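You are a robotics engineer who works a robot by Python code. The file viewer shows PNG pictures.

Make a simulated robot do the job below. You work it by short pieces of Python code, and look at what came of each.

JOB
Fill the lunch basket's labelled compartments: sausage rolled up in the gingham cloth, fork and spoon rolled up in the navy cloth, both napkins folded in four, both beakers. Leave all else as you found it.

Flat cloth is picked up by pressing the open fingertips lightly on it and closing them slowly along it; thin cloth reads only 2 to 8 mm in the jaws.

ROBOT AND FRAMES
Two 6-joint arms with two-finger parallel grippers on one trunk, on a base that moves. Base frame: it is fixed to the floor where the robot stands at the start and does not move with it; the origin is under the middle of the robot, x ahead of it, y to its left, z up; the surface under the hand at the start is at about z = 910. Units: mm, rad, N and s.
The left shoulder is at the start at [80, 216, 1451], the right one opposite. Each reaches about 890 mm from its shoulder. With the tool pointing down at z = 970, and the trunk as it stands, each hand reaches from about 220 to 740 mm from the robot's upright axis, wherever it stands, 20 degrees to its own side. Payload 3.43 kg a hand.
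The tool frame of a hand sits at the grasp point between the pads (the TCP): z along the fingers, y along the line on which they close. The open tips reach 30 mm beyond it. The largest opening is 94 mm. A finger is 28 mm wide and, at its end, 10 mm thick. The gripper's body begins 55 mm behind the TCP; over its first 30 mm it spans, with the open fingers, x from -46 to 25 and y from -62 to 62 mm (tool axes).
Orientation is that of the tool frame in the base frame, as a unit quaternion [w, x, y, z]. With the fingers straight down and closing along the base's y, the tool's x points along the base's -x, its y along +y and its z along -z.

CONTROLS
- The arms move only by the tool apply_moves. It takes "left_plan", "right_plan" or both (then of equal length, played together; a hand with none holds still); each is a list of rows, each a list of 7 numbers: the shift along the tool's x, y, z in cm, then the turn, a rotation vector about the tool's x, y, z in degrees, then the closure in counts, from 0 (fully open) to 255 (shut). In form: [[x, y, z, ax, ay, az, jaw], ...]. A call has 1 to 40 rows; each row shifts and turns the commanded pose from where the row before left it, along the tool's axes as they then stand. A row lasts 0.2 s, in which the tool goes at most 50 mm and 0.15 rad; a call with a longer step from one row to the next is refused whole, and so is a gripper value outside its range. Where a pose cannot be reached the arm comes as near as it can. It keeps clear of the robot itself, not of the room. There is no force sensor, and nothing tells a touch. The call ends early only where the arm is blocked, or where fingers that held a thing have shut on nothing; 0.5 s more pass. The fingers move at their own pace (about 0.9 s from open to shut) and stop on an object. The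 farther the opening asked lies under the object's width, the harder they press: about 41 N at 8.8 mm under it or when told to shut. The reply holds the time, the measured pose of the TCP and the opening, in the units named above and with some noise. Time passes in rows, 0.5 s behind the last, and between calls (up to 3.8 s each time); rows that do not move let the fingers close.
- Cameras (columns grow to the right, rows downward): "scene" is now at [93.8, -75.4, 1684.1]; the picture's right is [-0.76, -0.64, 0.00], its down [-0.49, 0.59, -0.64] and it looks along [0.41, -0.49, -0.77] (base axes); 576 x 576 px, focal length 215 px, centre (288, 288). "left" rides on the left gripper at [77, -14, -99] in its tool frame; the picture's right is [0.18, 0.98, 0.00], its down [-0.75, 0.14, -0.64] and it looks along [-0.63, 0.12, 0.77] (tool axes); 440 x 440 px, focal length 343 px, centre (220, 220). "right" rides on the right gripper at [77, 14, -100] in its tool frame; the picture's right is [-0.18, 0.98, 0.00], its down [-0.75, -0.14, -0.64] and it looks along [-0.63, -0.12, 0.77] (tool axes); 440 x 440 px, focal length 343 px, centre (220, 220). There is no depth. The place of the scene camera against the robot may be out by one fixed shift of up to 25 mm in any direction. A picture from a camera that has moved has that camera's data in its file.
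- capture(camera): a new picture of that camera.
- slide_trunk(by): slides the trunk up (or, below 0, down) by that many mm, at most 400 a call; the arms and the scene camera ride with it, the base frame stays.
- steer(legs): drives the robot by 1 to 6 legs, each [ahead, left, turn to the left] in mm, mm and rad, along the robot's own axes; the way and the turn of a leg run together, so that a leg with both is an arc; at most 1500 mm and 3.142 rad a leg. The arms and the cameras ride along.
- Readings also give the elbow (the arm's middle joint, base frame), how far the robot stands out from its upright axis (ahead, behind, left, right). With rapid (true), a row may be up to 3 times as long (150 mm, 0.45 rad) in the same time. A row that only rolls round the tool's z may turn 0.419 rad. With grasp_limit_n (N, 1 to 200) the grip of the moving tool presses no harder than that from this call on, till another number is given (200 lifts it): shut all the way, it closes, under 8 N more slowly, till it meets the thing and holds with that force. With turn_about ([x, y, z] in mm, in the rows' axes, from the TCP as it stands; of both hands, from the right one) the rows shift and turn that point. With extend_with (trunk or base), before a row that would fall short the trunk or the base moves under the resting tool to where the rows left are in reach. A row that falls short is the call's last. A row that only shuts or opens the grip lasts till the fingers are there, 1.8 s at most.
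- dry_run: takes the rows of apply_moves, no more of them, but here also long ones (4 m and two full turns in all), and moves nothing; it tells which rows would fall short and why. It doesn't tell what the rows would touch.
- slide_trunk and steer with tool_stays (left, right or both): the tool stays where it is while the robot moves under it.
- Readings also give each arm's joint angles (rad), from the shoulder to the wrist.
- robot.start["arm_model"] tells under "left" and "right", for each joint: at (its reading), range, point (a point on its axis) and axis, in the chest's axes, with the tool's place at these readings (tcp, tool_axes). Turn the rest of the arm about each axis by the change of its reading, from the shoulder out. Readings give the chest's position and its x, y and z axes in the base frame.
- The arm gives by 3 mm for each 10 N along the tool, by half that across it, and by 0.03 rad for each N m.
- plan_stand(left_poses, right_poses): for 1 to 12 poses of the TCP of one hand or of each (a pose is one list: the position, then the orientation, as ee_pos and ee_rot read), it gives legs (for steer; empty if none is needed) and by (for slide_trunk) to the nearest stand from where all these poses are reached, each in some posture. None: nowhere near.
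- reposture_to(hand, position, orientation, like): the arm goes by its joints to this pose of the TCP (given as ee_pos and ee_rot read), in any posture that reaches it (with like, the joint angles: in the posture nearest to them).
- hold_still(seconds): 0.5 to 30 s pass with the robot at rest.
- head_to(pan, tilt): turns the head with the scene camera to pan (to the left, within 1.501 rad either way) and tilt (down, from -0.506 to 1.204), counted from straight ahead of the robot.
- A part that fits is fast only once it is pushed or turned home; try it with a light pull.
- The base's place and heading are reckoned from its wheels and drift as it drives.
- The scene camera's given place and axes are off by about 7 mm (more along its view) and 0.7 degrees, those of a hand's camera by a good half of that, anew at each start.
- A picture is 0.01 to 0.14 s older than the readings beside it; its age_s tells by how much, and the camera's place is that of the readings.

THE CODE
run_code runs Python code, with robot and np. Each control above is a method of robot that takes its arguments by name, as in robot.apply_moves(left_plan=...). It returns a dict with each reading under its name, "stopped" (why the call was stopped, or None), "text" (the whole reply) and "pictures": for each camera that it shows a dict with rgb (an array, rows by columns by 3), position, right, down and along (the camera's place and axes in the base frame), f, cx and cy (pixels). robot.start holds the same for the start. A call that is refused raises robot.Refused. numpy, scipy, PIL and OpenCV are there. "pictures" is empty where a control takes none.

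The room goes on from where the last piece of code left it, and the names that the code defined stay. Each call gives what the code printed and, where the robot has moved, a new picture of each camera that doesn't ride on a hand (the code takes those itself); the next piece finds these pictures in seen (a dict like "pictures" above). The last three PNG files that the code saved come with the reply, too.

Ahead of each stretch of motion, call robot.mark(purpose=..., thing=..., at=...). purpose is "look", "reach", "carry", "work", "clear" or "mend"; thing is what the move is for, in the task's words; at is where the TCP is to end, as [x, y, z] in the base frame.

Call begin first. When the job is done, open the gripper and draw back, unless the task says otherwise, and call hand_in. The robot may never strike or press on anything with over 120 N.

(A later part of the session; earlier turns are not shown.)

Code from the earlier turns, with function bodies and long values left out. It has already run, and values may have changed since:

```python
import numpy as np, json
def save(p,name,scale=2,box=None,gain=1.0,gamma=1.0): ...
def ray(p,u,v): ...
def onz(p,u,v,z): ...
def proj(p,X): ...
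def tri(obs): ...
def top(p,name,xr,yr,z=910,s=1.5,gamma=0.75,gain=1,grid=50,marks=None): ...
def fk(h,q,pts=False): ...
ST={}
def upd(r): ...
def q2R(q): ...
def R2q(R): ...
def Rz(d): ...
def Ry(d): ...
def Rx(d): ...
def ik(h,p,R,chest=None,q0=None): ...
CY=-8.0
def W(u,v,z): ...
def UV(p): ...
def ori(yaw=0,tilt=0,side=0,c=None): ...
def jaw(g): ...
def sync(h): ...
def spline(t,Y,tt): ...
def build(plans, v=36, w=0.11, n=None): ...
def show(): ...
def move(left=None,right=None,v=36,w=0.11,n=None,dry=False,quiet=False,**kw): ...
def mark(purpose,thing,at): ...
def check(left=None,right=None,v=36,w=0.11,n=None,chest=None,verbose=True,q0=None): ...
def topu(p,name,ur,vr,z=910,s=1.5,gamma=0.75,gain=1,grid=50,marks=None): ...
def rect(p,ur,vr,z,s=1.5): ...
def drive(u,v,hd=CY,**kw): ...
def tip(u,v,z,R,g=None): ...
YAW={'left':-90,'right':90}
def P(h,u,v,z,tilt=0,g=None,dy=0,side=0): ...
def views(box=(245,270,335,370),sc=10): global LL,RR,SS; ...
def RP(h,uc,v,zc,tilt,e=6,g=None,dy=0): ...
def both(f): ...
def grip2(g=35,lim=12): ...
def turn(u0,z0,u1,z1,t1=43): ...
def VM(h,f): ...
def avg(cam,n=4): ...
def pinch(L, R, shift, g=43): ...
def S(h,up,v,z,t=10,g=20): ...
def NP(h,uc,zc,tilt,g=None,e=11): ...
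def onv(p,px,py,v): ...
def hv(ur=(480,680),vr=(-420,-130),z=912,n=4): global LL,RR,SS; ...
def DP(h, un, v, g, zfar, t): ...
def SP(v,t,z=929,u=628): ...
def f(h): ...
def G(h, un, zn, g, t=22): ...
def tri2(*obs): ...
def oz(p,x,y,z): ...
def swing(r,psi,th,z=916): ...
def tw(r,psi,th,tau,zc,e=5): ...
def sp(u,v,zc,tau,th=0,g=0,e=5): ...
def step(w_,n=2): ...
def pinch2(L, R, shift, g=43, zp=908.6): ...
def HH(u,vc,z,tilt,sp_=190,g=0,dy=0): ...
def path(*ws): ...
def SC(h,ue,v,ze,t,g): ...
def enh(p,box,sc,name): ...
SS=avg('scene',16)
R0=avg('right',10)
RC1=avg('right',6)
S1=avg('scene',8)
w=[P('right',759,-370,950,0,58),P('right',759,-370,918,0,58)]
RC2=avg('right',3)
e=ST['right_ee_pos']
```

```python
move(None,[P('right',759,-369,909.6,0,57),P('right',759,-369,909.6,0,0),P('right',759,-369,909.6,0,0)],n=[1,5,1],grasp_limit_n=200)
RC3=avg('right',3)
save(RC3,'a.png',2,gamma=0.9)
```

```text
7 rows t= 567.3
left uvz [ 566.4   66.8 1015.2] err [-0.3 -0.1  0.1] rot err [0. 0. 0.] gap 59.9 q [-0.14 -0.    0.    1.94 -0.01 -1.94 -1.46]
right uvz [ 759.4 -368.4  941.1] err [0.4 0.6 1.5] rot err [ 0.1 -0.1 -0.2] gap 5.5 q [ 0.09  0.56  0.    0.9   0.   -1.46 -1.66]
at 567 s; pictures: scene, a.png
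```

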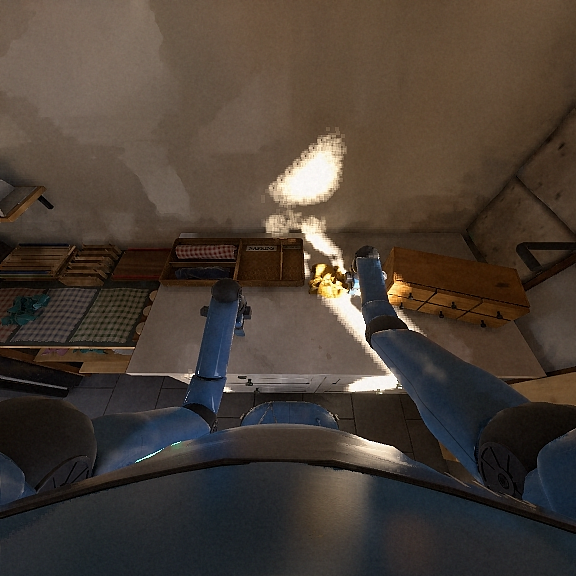

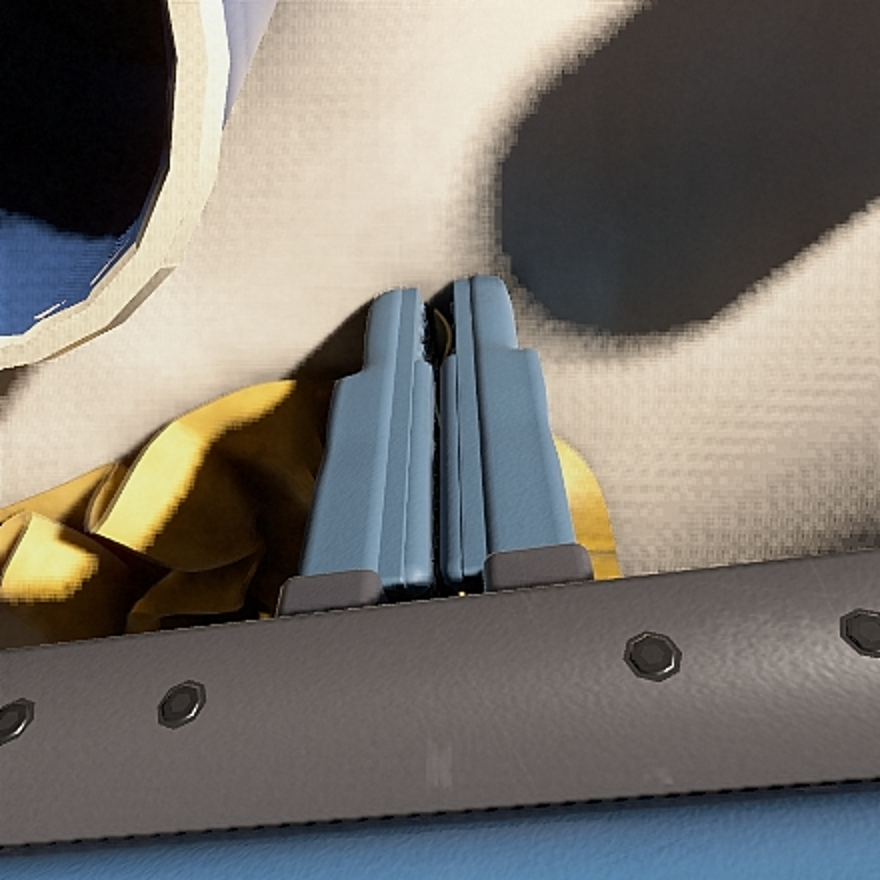

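```python
w=[P('right',755,-355,960,2,0),P('right',735,-320,1040,14,0),P('right',715,-295,1120,30,0)]
check(None,w)
mark('carry','first napkin',w[-1][0])
move(None,w,v=30)
hvS=avg('scene',4); RR=avg('right',3); LL=avg('left',3)
save(hvS,'a.png',6,box=(250,210,410,330),gamma=0.9)
save(RR,'b.png',2,gamma=0.9)
```

```text
right 8 rows; bad [] [] qmin [-0.06  0.19  0.    0.89 -0.03 -1.76 -1.66] qmax [ 0.1   0.57  0.    2.06  0.   -1.46 -1.52] maxstep 0.18 elbow zmin 1154
9 rows t= 569.9
left uvz [ 567.1   66.6 1014.9] err [ 0.4 -0.4 -0.2] rot err [0. 0. 0.] gap 59.9 q [-0.14 -0.    0.    1.94 -0.01 -1.94 -1.46]
right uvz [ 700.5 -295.6 1146.3] err [ 0.5 -0.6  0.3] rot err [ 0.2 -0.3 -0.2] gap 5.5 q [-0.06  0.18  0.    2.07 -0.03 -1.72 -1.52]
at 570 s; pictures: scene, a.png, b.png
```

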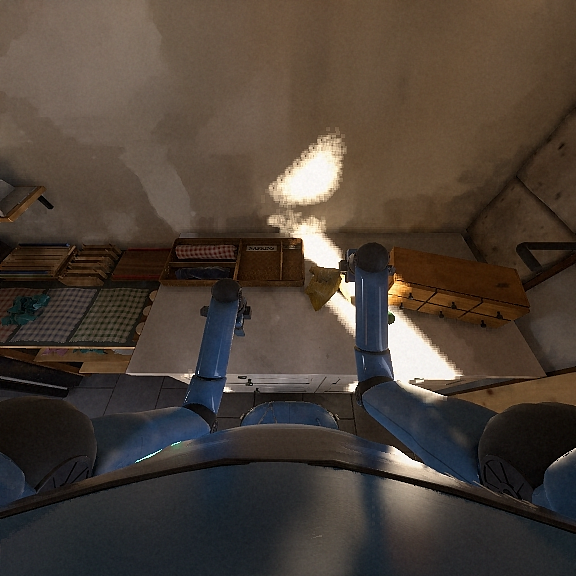

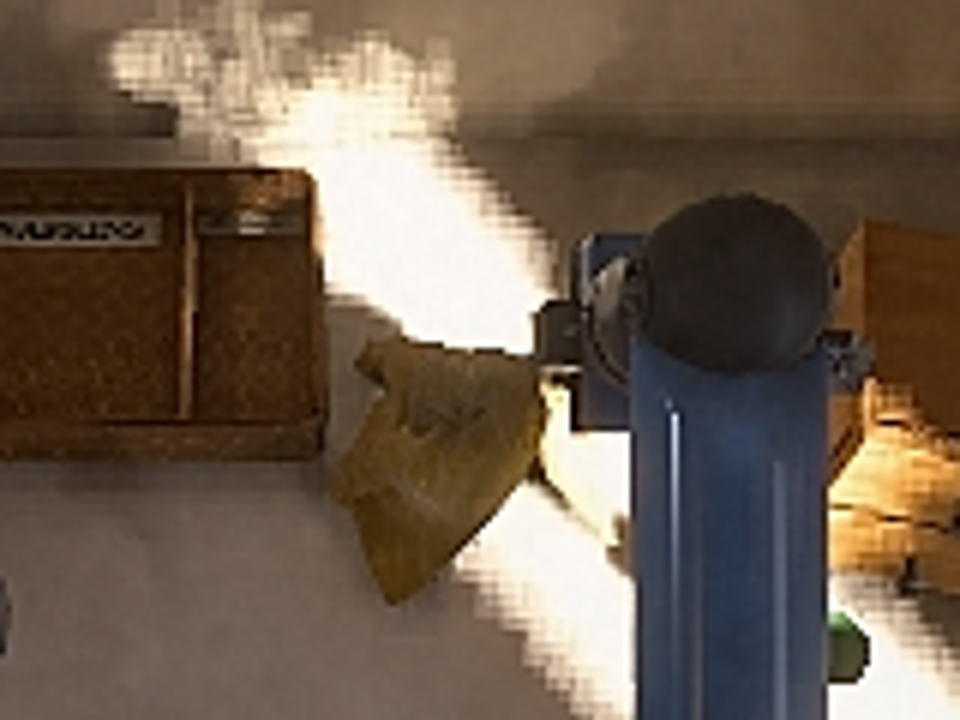

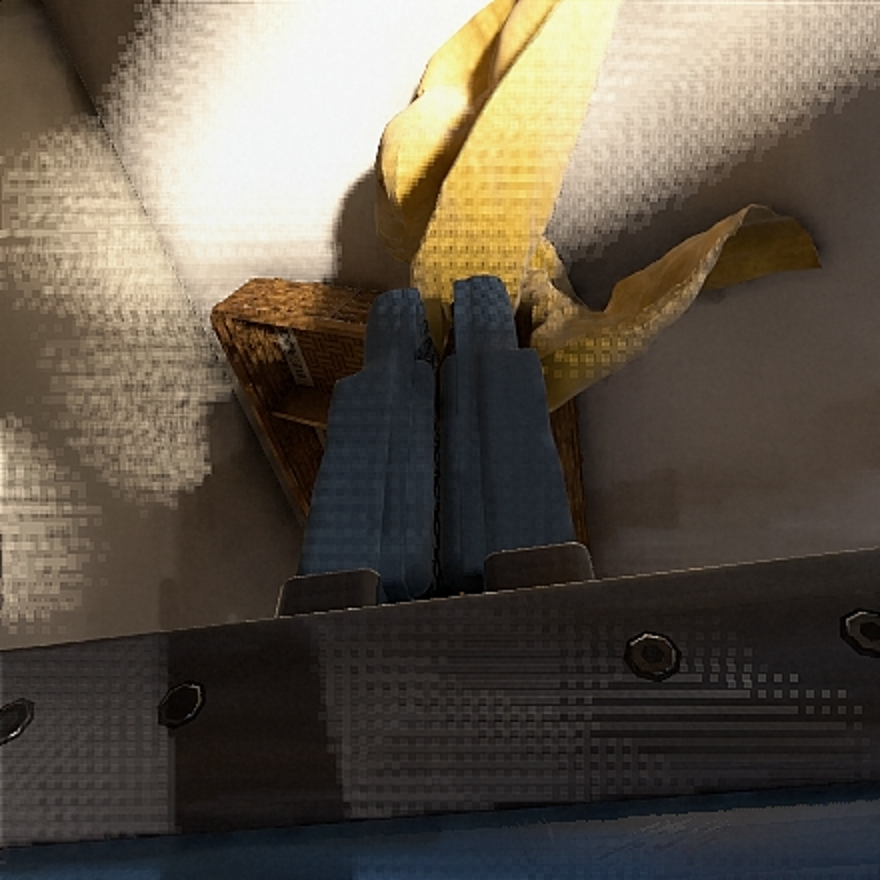

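```python
w=[P('right',700,-270,1220,48,0),P('right',680,-235,1310,62,0)]
check(None,w)
print([np.round(UV(x[0])) for x in w])
mark('carry','first napkin',w[-1][0])
move(None,w,v=30)
robot.hold_still(seconds=1.0)
hvS=avg('scene',4); RR=avg('right',3); LL=avg('left',3)
save(hvS,'a.png',6,box=(250,190,410,350),gamma=0.8)
save(RR,'b.png',2,gamma=0.9)
save(LL,'c.png',2,gamma=0.8)
```

```text
right 6 rows; bad [] [] qmin [-0.33  0.12  0.    2.06 -0.29 -1.73 -1.52] qmax [-0.06  0.18  0.    2.54 -0.03 -1.63 -1.43] maxstep 0.12 elbow zmin 1148
[array([ 678., -270., 1240.]), array([ 654., -235., 1324.])]
8 rows t= 572.6
left uvz [ 566.7   66.6 1015. ] err [ 0.  -0.3 -0.1] rot err [0. 0. 0.] gap 59.9 q [-0.14 -0.    0.    1.94 -0.01 -1.94 -1.46]
right uvz [ 653.6 -235.6 1324.2] err [ 0.  -0.6  0.1] rot err [ 0.1 -0.2 -0.1] gap 5.5 q [-0.32  0.15  0.    2.54 -0.29 -1.63 -1.43]
at 574 s; pictures: scene, a.png, b.png, c.png
```

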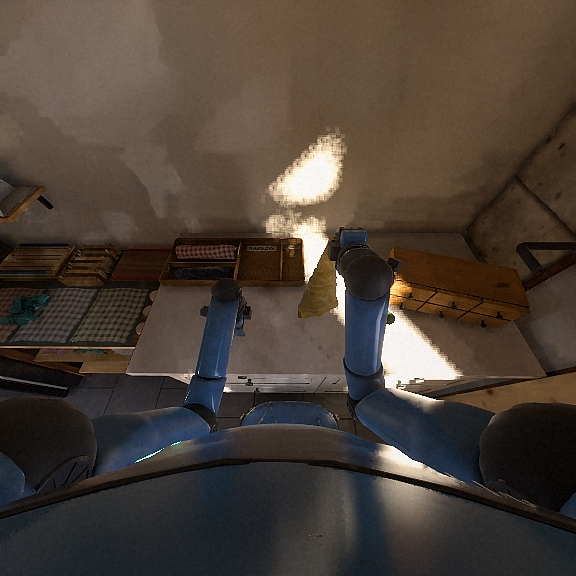

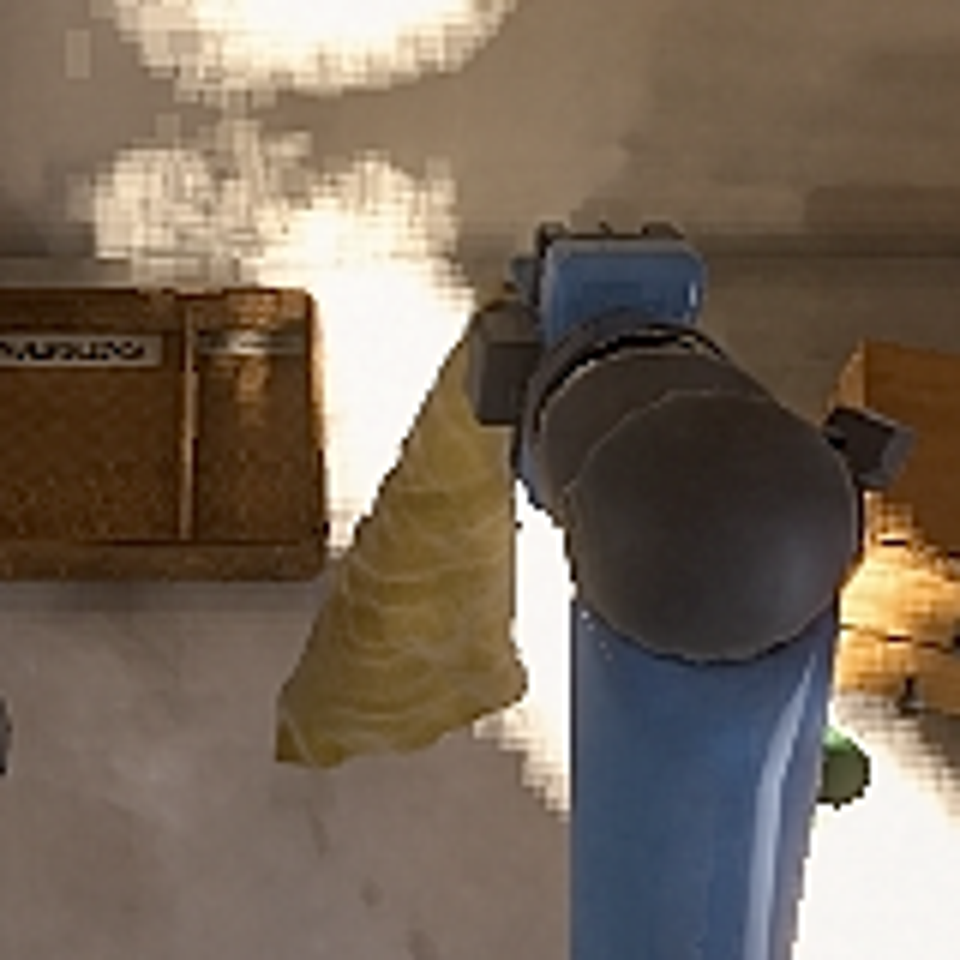

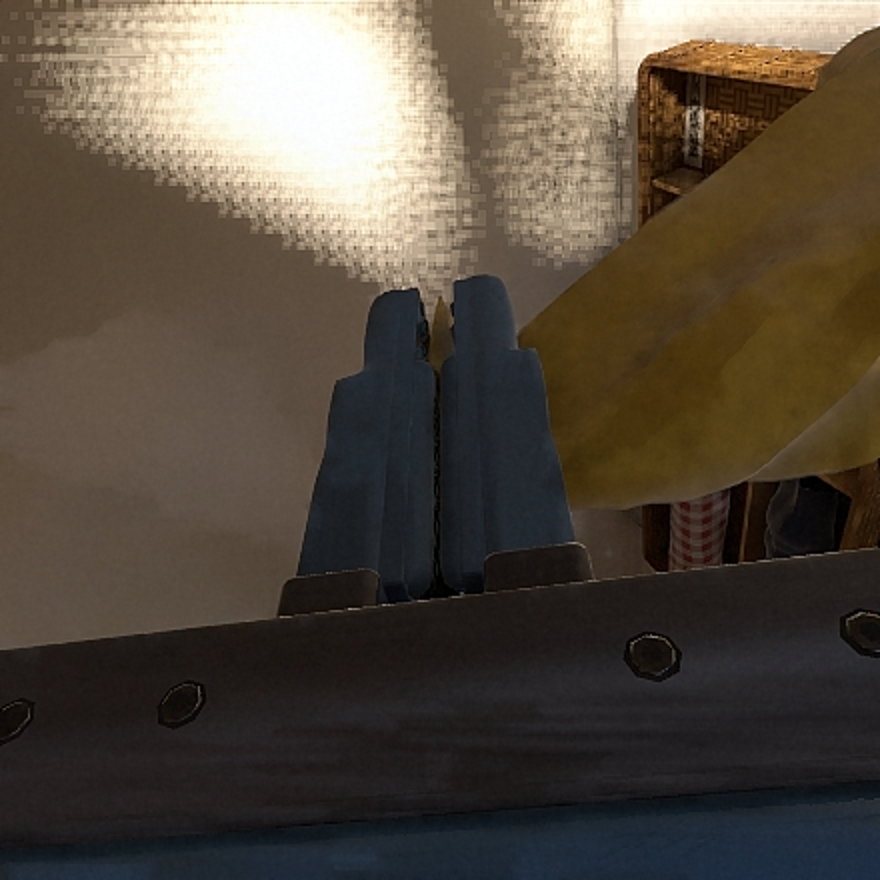

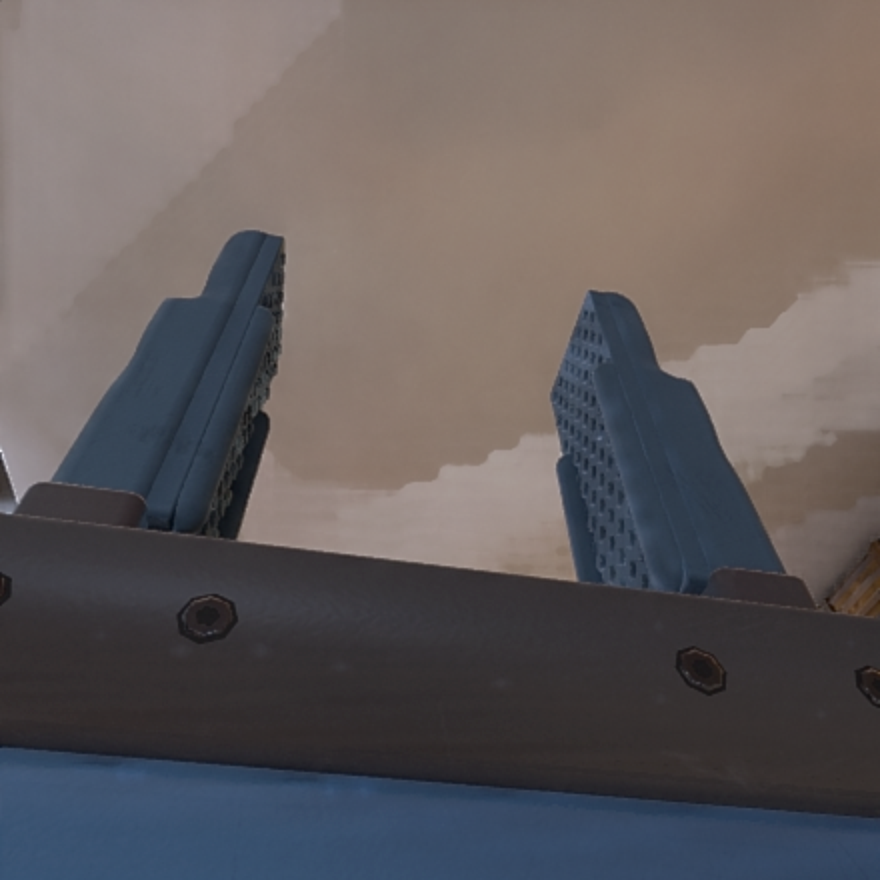

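```python
S2=avg('scene',12)
save(S2,'a.png',6,box=(0,230,180,400),gamma=0.65)
print(UV(S2['position']))
for z in (700,750,800,850,910): print(z,oz(S2,26,309,z),oz(S2,135,346,z),oz(S2,159,283,z))
```

```text
[ 262.20214906 -103.11199266 1723.8       ]
700 [ 784.  1293.5  700. ] [585.6 635.7 700. ] [952.3 639.6 700. ]
750 [ 758.5 1225.3  750. ] [569.8 599.6 750. ] [918.6 603.3 750. ]
800 [ 733.  1157.1  800. ] [554.  563.6 800. ] [884.9 567.  800. ]
850 [ 707.5 1088.9  850. ] [538.2 527.5 850. ] [851.2 530.7 850. ]
910 [ 677.  1007.1  910. ] [519.3 484.2 910. ] [810.8 487.2 910. ]
at 578 s; pictures: a.png
```

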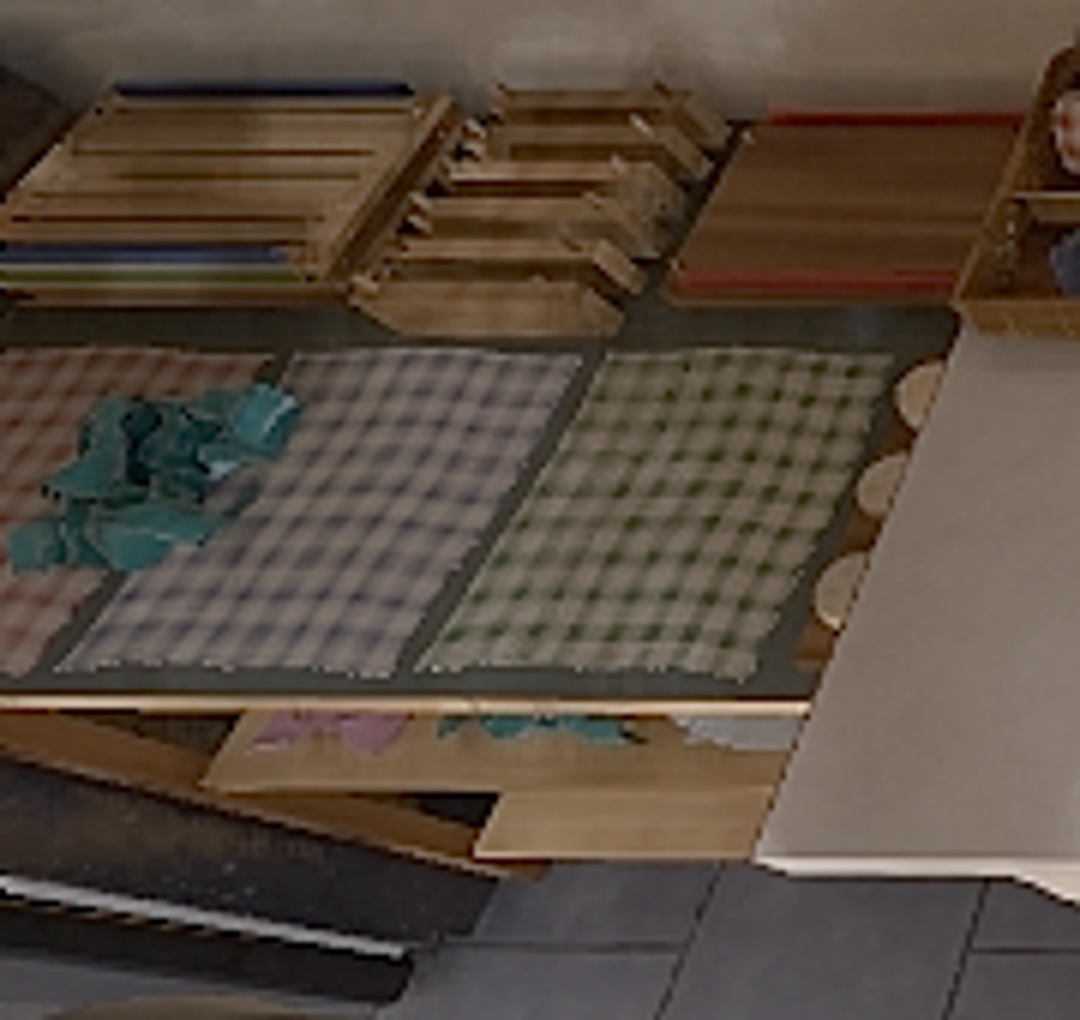

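```python
save(S2,'a.png',10,box=(280,230,370,330),gamma=0.7,gain=1.2)
G=np.array([680,-225,1310])
for nm,(x,y) in dict(cl=(296.3,316.5),cr=(337.5,304.5),b=(305,317.5)).items():
    for z in (910,950,1000,1030,1060,1100):
        p=oz(S2,x,y,z); print(nm,z,p,round(np.linalg.norm(p-G)))
```

```text
cl 910 [ 644.3 -136.8  910. ] 411
cl 950 [ 625.6 -135.2  950. ] 375
cl 1000 [ 602.1 -133.1 1000. ] 333
cl 1030 [ 588.  -131.9 1030. ] 309
cl 1060 [ 573.9 -130.6 1060. ] 288
cl 1100 [ 555.1 -129.  1100. ] 263
cr 910 [ 701.  -314.6  910. ] 410
cr 950 [ 679.5 -304.2  950. ] 369
cr 1000 [ 652.5 -291.2 1000. ] 318
cr 1030 [ 636.3 -283.4 1030. ] 289
cr 1060 [ 620.2 -275.6 1060. ] 262
cr 1100 [ 598.6 -265.2 1100. ] 229
b 910 [ 639.9 -172.7  910. ] 405
b 950 [ 621.3 -169.3  950. ] 369
b 1000 [ 598.1 -165.  1000. ] 326
b 1030 [ 584.2 -162.5 1030. ] 302
b 1060 [ 570.3 -159.9 1060. ] 281
b 1100 [ 551.7 -156.5 1100. ] 255
at 578 s; pictures: a.png
```

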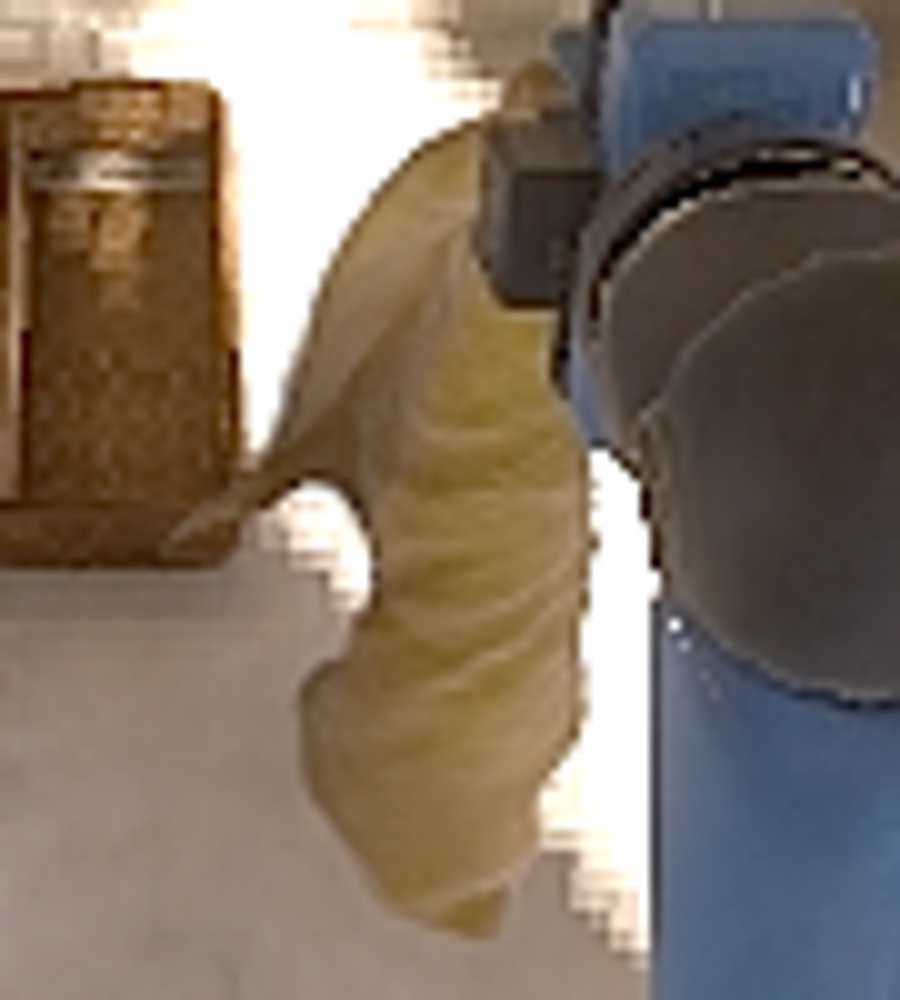

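```python
S3=avg('scene',8)
save(S3,'a.png',10,box=(280,230,370,335),gamma=0.7,gain=1.2)
RR=avg('right',3); save(RR,'b.png',2,gamma=0.7)
S4=avg('scene',8)
print(np.abs(S4['rgb'].astype(float)-S3['rgb'].astype(float))[230:335,280:370].max())
```

```text
241.0
at 584 s; pictures: a.png, b.png
```

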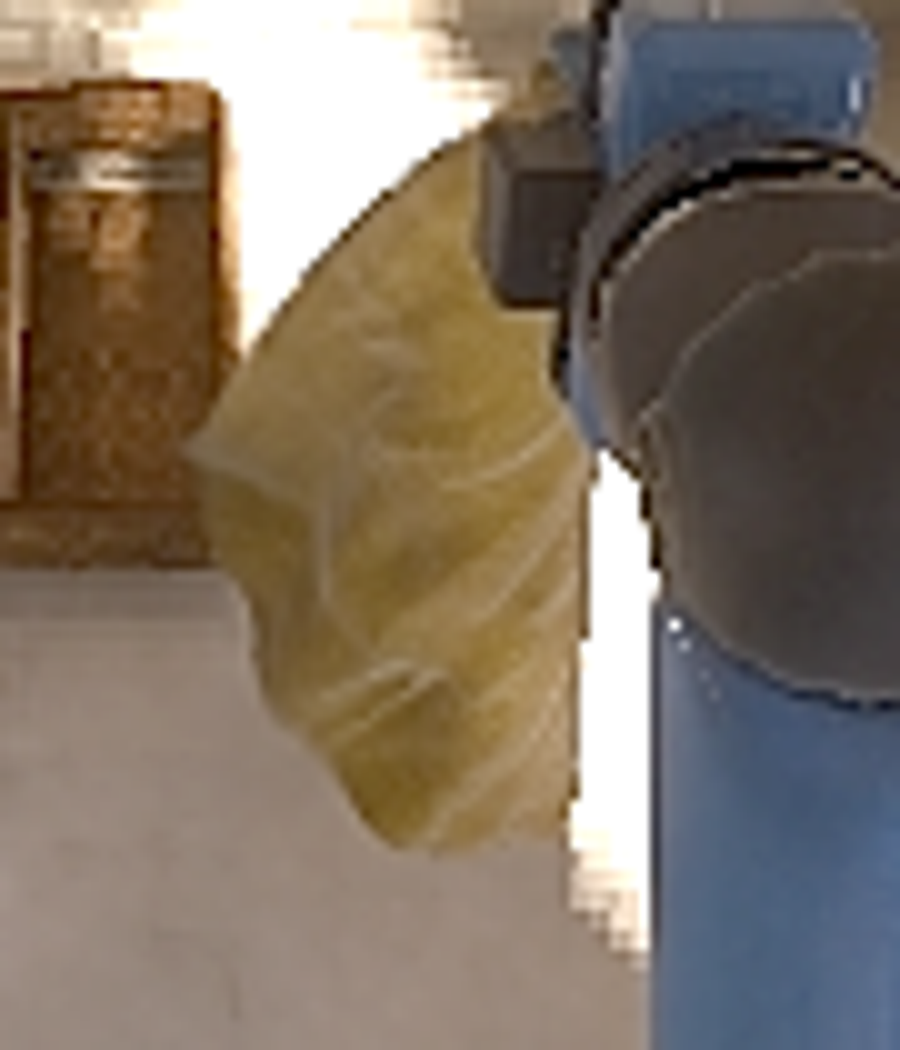

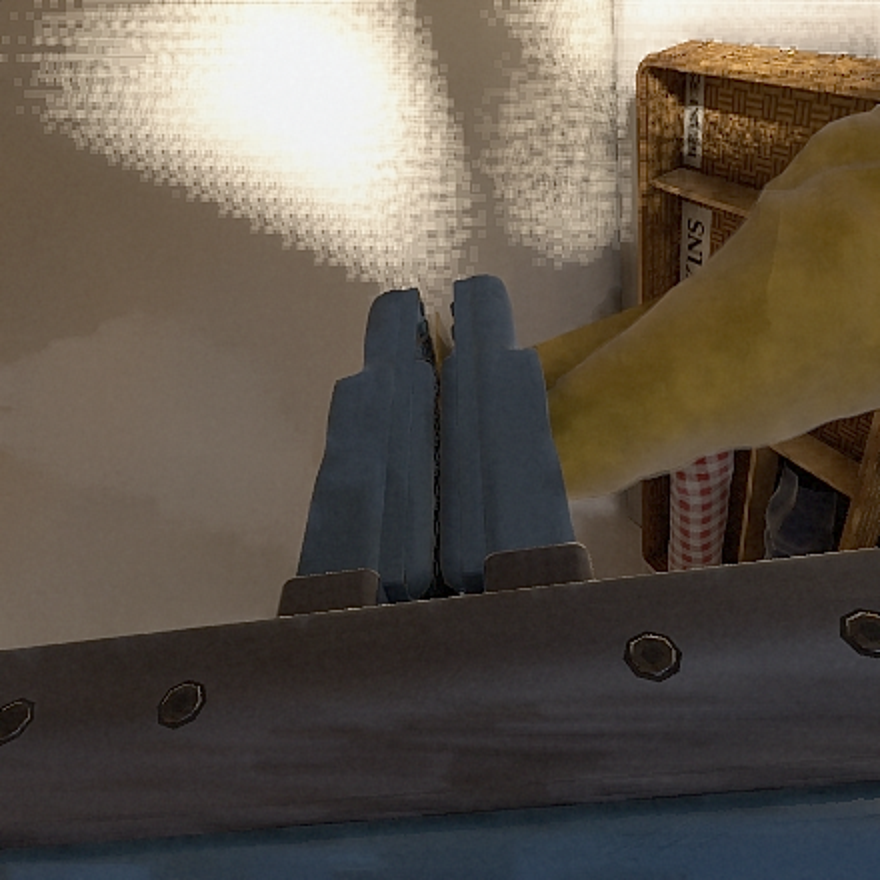

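```python
def RUV(R): return np.round(np.array([UV(R[:,i]) for i in range(3)]),2)
for sd in (45,-45):
    p,R,g=P('left',660,-40,1030,0,60,0,sd); print(sd,np.round(UV(p)),RUV(R))
for t,sd in [(0,45),(15,45),(25,45),(25,60),(0,-45),(15,-45),(25,-45),(25,-60)]:
    print(t,sd); check([P('left',660,-40,1030,t,60,0,sd)],None)
import time
ims=[]
for i in range(6):
    p=robot.capture(camera='scene'); ims.append(p['pictures']['scene']['rgb'][230:335,280:370]); print(p.get('time_s'))
    time.sleep(0.3)
from PIL import Image
Image.fromarray((255*(np.hstack(ims)/255.)**0.7).astype(np.uint8)).resize((540*3,105*3),Image.BICUBIC).save('a.png')
```

```text
45 [ 660.  -61. 1051.] [[-0.    0.71  0.71]
 [ 1.    0.    0.  ]
 [-0.    0.71 -0.71]]
-45 [ 660.  -19. 1051.] [[-0.    0.71 -0.71]
 [ 1.    0.   -0.  ]
 [ 0.   -0.71 -0.71]]
0 45
left 8 rows; bad [4 5 6 7 8] [ 5.  9. 12. 12. 10.] qmin [-0.63 -0.    0.    1.06 -0.7  -2.01 -1.46] qmax [-0.14  0.55  0.    1.94 -0.01 -1.94 -1.13] maxstep 0.17 elbow zmin 1140
15 45
left 8 rows; bad [] [] qmin [-0.68 -0.    0.    1.25 -0.8  -1.96 -1.46] qmax [-0.14  0.43  0.    1.94 -0.01 -1.93 -1.  ] maxstep 0.14 elbow zmin 1140
25 45
left 9 rows; bad [] [] qmin [-0.72 -0.    0.    1.32 -0.88 -1.94 -1.46] qmax [-0.14  0.37  0.    1.94 -0.01 -1.89 -0.88] maxstep 0.13 elbow zmin 1140
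25 60
left 11 rows; bad [] [] qmin [-0.75 -0.    0.    0.94 -1.   -1.96 -1.46] qmax [-0.14  0.53  0.    1.94 -0.01 -1.92 -0.73] maxstep 0.15 elbow zmin 1140
0 -45
left 8 rows; bad [] [] qmin [-0.14 -0.    0.    1.57 -0.01 -1.94 -1.46] qmax [ 0.03  0.23  0.    1.94  0.8  -1.76 -1.41] maxstep 0.13 elbow zmin 1140
15 -45
left 8 rows; bad [] [] qmin [-0.14 -0.    0.    1.71 -0.01 -1.94 -1.6 ] qmax [ 0.03  0.11  0.    1.94  0.79 -1.59 -1.46] maxstep 0.13 elbow zmin 1140
25 -45
left 9 rows; bad [] [] qmin [-0.14 -0.    0.    1.78 -0.01 -1.94 -1.74] qmax [ 0.04  0.03  0.    1.95  0.81 -1.46 -1.46] maxstep 0.12 elbow zmin 1140
25 -60
left 11 rows; bad [] [] qmin [-0.14 -0.    0.    1.57 -0.01 -1.94 -1.94] qmax [ 0.13  0.09  0.    1.95  1.09 -1.52 -1.46] maxstep 0.13 elbow zmin 1140
None
None
None
None
None
None
at 589 s; pictures: a.png
```

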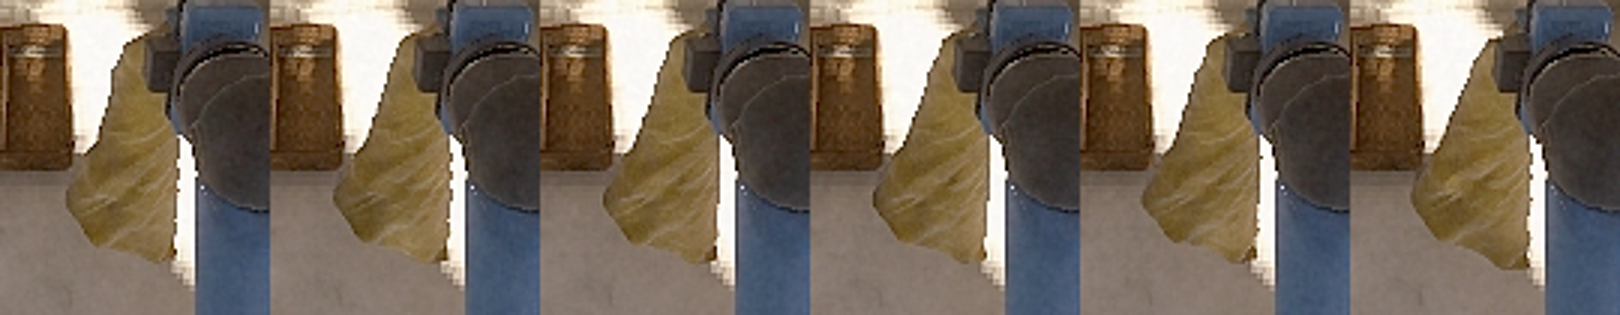

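```python
Lw=[P('left',640,-10,1020,5,70,0,-50)]
Rw=[P('right',670,-235,1265,56,0)]
check(Lw,Rw)
mark('reach','first napkin (second corner)',Lw[-1][0])
move(Lw,Rw,v=20)
robot.hold_still(seconds=1.5)
def two(n=3,box=(270,225,370,335)):
    global SS,LL,RR
    SS=avg('scene',n); LL=avg('left',n)
    save(SS,'a.png',8,box=box,gamma=0.7,gain=1.2); save(LL,'b.png',2,gamma=0.8)
two()
```

```text
left 9 rows; bad [] [] qmin [-0.14 -0.    0.    1.61 -0.01 -1.94 -1.59] qmax [ 0.14  0.14  0.    1.94  0.89 -1.74 -1.46] maxstep 0.13 elbow zmin 1140
right 9 rows; bad [] [] qmin [-0.32  0.08  0.    2.51 -0.29 -1.64 -1.43] qmax [-0.32  0.15  0.    2.54 -0.27 -1.63 -1.4 ] maxstep 0.01 elbow zmin 1145
9 rows t= 591.6
left uvz [ 638.9   12.9 1039.8] err [ 0.6 -0.   0.6] rot err [0.2 0.1 0.1] gap 71.0 q [ 0.14  0.14  0.    1.61  0.88 -1.74 -1.58]
right uvz [ 645.6 -235.  1281.6] err [ 0.5 -0.  -0.2] rot err [ 0.  -0.3 -0.1] gap 5.5 q [-0.32  0.08  0.    2.51 -0.27 -1.63 -1.4 ]
at 593 s; pictures: scene, a.png, b.png
```

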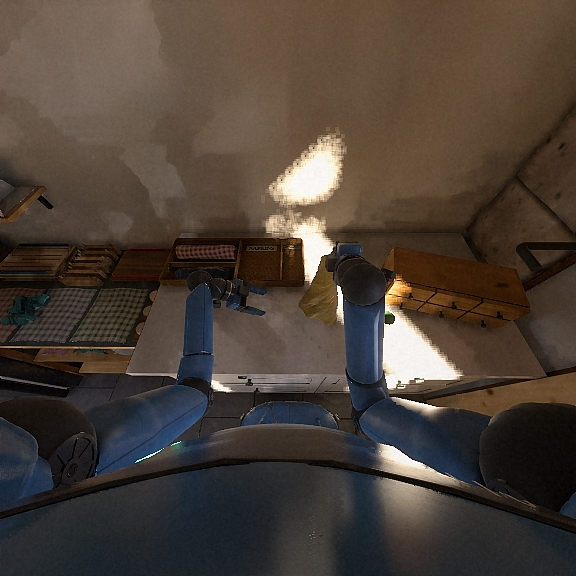

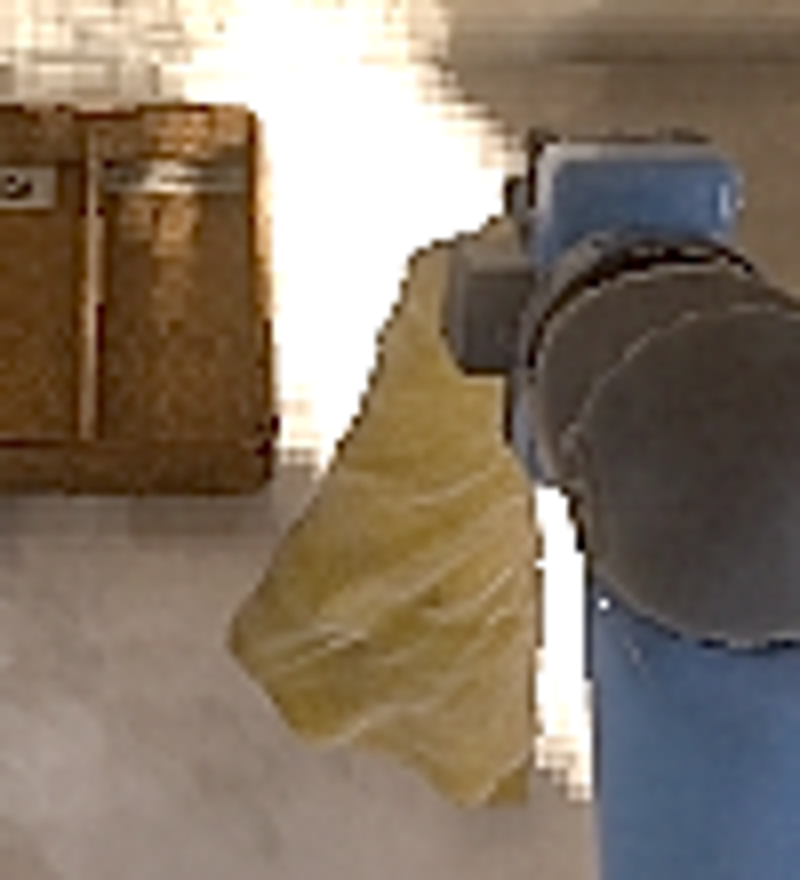

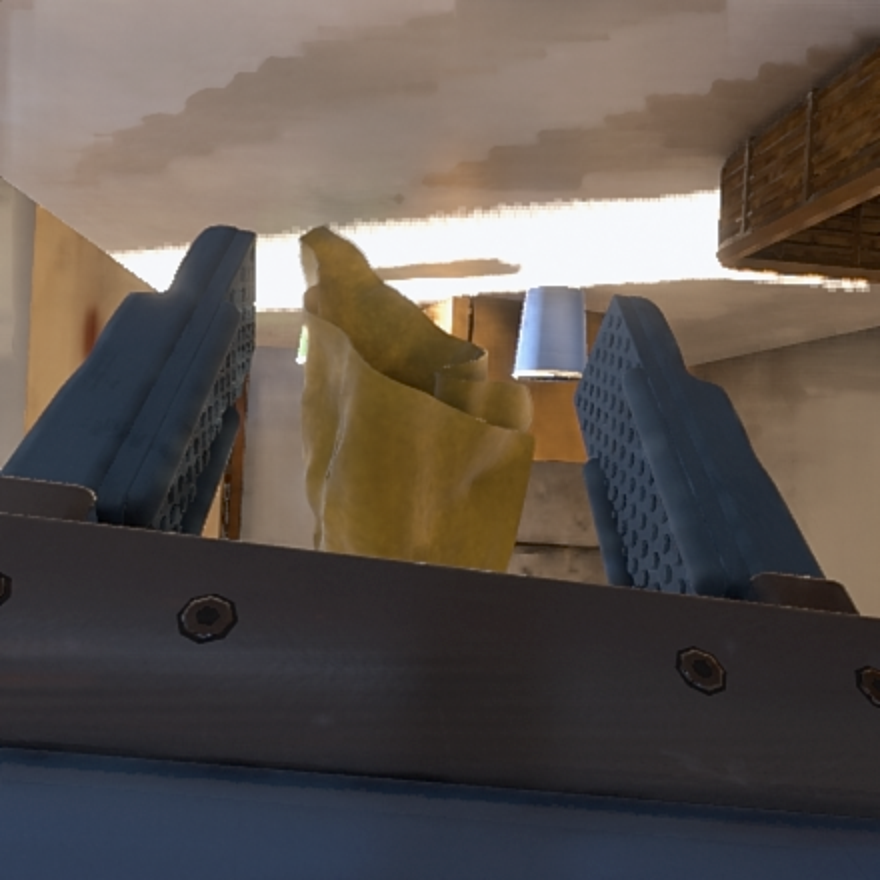

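```python
import cv2
from PIL import ImageDraw
def sidev(p,name,ur,zr,v,s=3,gamma=0.7,gain=1.0,grid=20):
    # view of the plane v=const, seen from the left: u to the left... picture right = -u
    us=np.arange(ur[1],ur[0],-1/s); zs=np.arange(zr[1],zr[0],-1/s)
    U,Z=np.meshgrid(us,zs)
    c,sn=np.cos(np.radians(CY)),np.sin(np.radians(CY))
    X=np.stack([c*U-sn*v,sn*U+c*v,Z],-1)-np.array(p['position'])
    d=X@np.array(p['along']); x=p['cx']+p['f']*(X@np.array(p['right']))/d; y=p['cy']+p['f']*(X@np.array(p['down']))/d
    im=cv2.remap(p['rgb'].astype(np.float32),(x-0.5).astype(np.float32),(y-0.5).astype(np.float32),cv2.INTER_CUBIC)
    im=(255*np.clip(im*gain/255,0,1)**gamma).astype(np.uint8)
    I=Image.fromarray(im); D=ImageDraw.Draw(I)
    for u in range(int(np.ceil(ur[0]/grid))*grid,ur[1],grid):
        xx=(ur[1]-u)*s; D.line([(xx,0),(xx,12)],fill=(0,255,255)); D.text((xx+2,12),str(u),fill=(0,255,255))
    for z in range(int(np.ceil(zr[0]/grid))*grid,zr[1],grid):
        yy=(zr[1]-z)*s; D.line([(0,yy),(12,yy)],fill=(0,255,255)); D.text((14,yy-4),str(z),fill=(0,255,255))
    I.save(name)
two(6)
sidev(LL,'c.png',(540,800),(880,1140),-200,s=3.5)
print(UV(LL['position']))
```

```text
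[ 625.91001925  136.7965385  1046.86449895]
at 598 s; pictures: a.png, b.png, c.png
```

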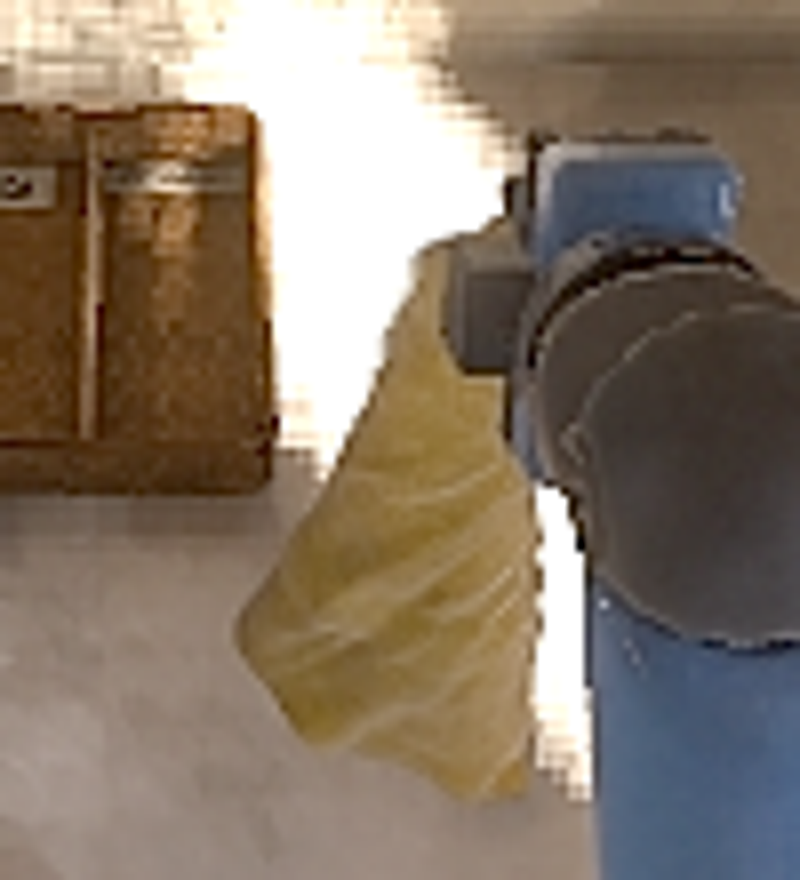

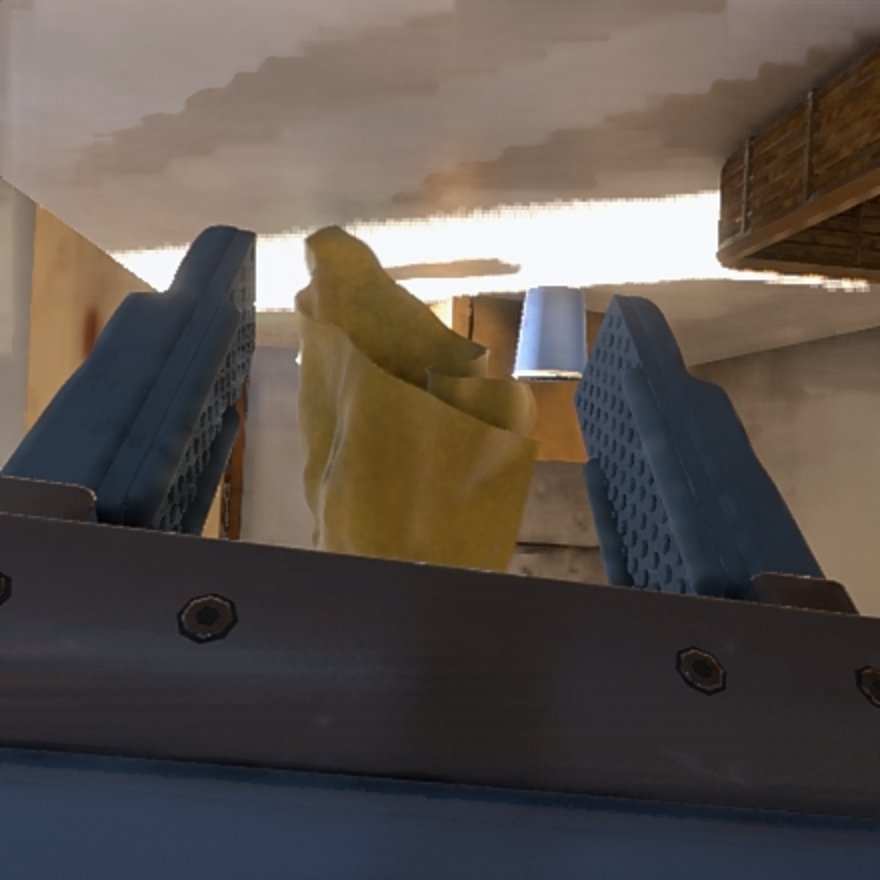

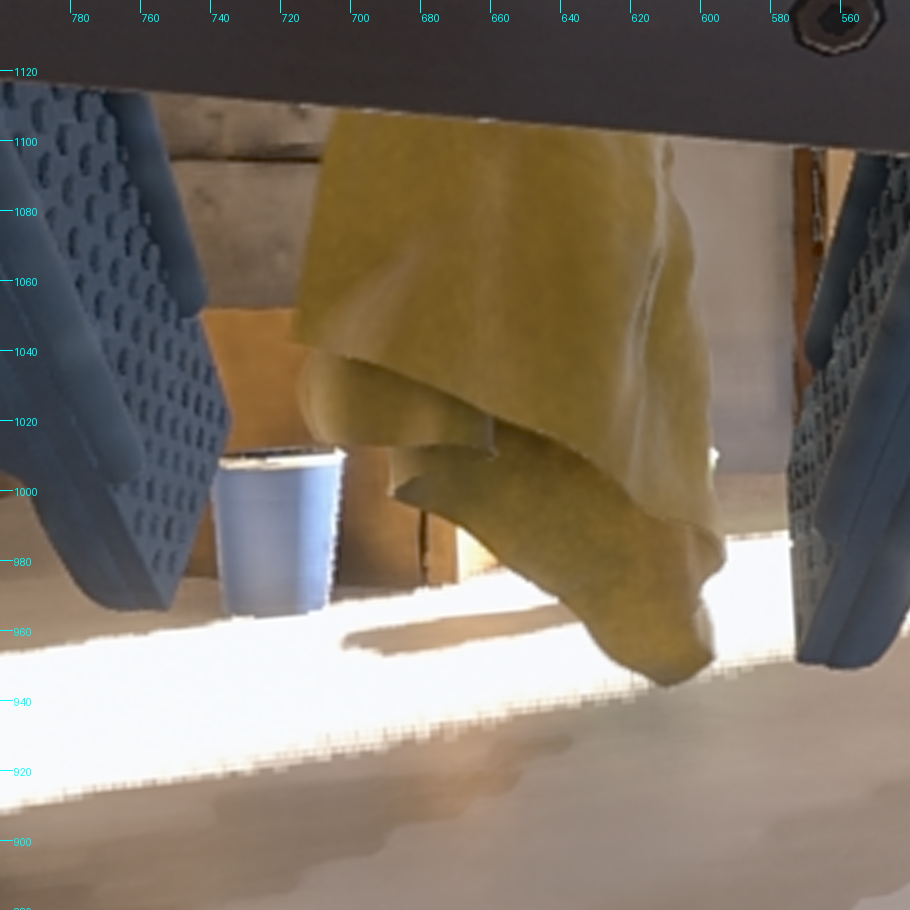

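```python
print(YAW)
def PC(h,u,v,z,tilt=0,g=None,rot=0,side=0,dy=0): return tip(u,v,z,ori(YAW[h]+dy,tilt,side,CY+rot),g)
Rw=[PC('right',655,-225,1258,55,0,40),PC('right',640,-215,1250,54,0,80),PC('right',640,-215,1222,52,0,80)]
check(None,Rw)
print(RUV(Rw[-1][1]))
```

```text
{'left': -90, 'right': 90}
right 15 rows; bad [13 14 15] [4. 9. 6.] qmin [-0.32  0.06  0.    2.07 -0.27 -2.01 -2.49] qmax [ 0.22  0.31  0.    2.53  1.15 -1.62 -1.4 ] maxstep 0.16 elbow zmin 1143
[[ 0.98 -0.17 -0.  ]
 [-0.11 -0.61 -0.79]
 [ 0.14  0.78 -0.62]]
at 598 s; pictures: none, as the robot has not moved
```

```python
for tl,rot in [(62,80),(66,80),(60,70)]:
    Rw=[PC('right',655,-225,1258,(56+tl)/2,0,rot/2),PC('right',640,-215,1250,tl,0,rot),PC('right',640,-215,1222,tl,0,rot)]
    check(None,Rw)
Rw=[PC('right',655,-225,1258,59,0,40),PC('right',640,-215,1250,62,0,80),PC('right',640,-215,1222,62,0,80)]
print(robot.start['arm_model']['right'])
```

```text
right 15 rows; bad [] [] qmin [-0.32  0.03  0.    2.01 -0.27 -1.96 -2.54] qmax [ 0.26  0.29  0.    2.54  1.26 -1.58 -1.4 ] maxstep 0.17 elbow zmin 1142
right 15 rows; bad [] [] qmin [-0.32  0.02  0.    1.99 -0.27 -1.92 -2.57] qmax [ 0.28  0.27  0.    2.54  1.31 -1.55 -1.4 ] maxstep 0.17 elbow zmin 1141
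right 13 rows; bad [] [] qmin [-0.32  0.03  0.    2.14 -0.27 -1.89 -2.44] qmax [ 0.25  0.22  0.    2.54  1.14 -1.59 -1.4 ] maxstep 0.17 elbow zmin 1142
{'at': [0.73566, 0.22253, 0.0, 1.77849, 0.0, -2.00137, -0.73601], 'range': [[-1.8675, 1.8675], [-1.15192, 2.16421], [0.0, 0.0], [0.03491, 2.56563], [-2.86234, 2.86234], [-2.00713, 2.00713], [-3.00197, 3.00197]], 'point': [[79.6, -215.5, 102.1], [79.6, -215.5, 0.3], [97.4, -231.6, -105.8], [165.8, -293.4, -345.1], [245.7, -365.7, -336.3], [391.2, -497.5, -246.2], [391.2, -497.4, -316.2]], 'axis': [[0.0003, -0.0001, -1.0], [-0.6711, -0.7413, -0.0001], [0.0, 0.0, 0.0], [-0.6711, -0.7413, -0.0001], [0.6737, -0.6099, 0.4173], [-0.6711, -0.7413, 0.0], [0.0, 0.0001, -1.0]], 'slides': [False, False, False, False, False, False, False], 'tcp': [391.1, -497.4, -451.2], 'tool_axes': [[-1.0, -0.0003, 0.0], [-0.0003, 1.0, 0.0001], [0.0, 0.0001, -1.0]]}
at 598 s; pictures: none, as the robot has not moved
```

```python
Rw=[PC('right',660,-228,1260,59,0,40),PC('right',655,-220,1252,62,0,80),PC('right',655,-220,1222,62,0,80)]
check(None,Rw)
mark('work','first napkin (turn its side corner to the left hand)',Rw[-1][0])
move(None,Rw,v=15,w=0.1)
robot.hold_still(seconds=2.0)
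two(4)
sidev(LL,'c.png',(540,800),(880,1140),-170,s=3.5)
```

```text
right 15 rows; bad [] [] qmin [-0.32  0.04  0.    1.96 -0.27 -1.96 -2.56] qmax [ 0.26  0.33  0.    2.53  1.25 -1.58 -1.4 ] maxstep 0.17 elbow zmin 1142
18 rows t= 601.9
left uvz [ 638.8   12.9 1039.8] err [ 0.5 -0.   0.6] rot err [0.3 0.  0.1] gap 71.0 q [ 0.14  0.14  0.    1.62  0.88 -1.74 -1.58]
right uvz [ 650.5 -246.8 1236.5] err [ 0.1 -0.7  0.4] rot err [ 0.1 -0.  -0.3] gap 5.5 q [ 0.26  0.28  0.    1.96  1.22 -1.93 -2.56]
at 604 s; pictures: scene, a.png, b.png, c.png
```

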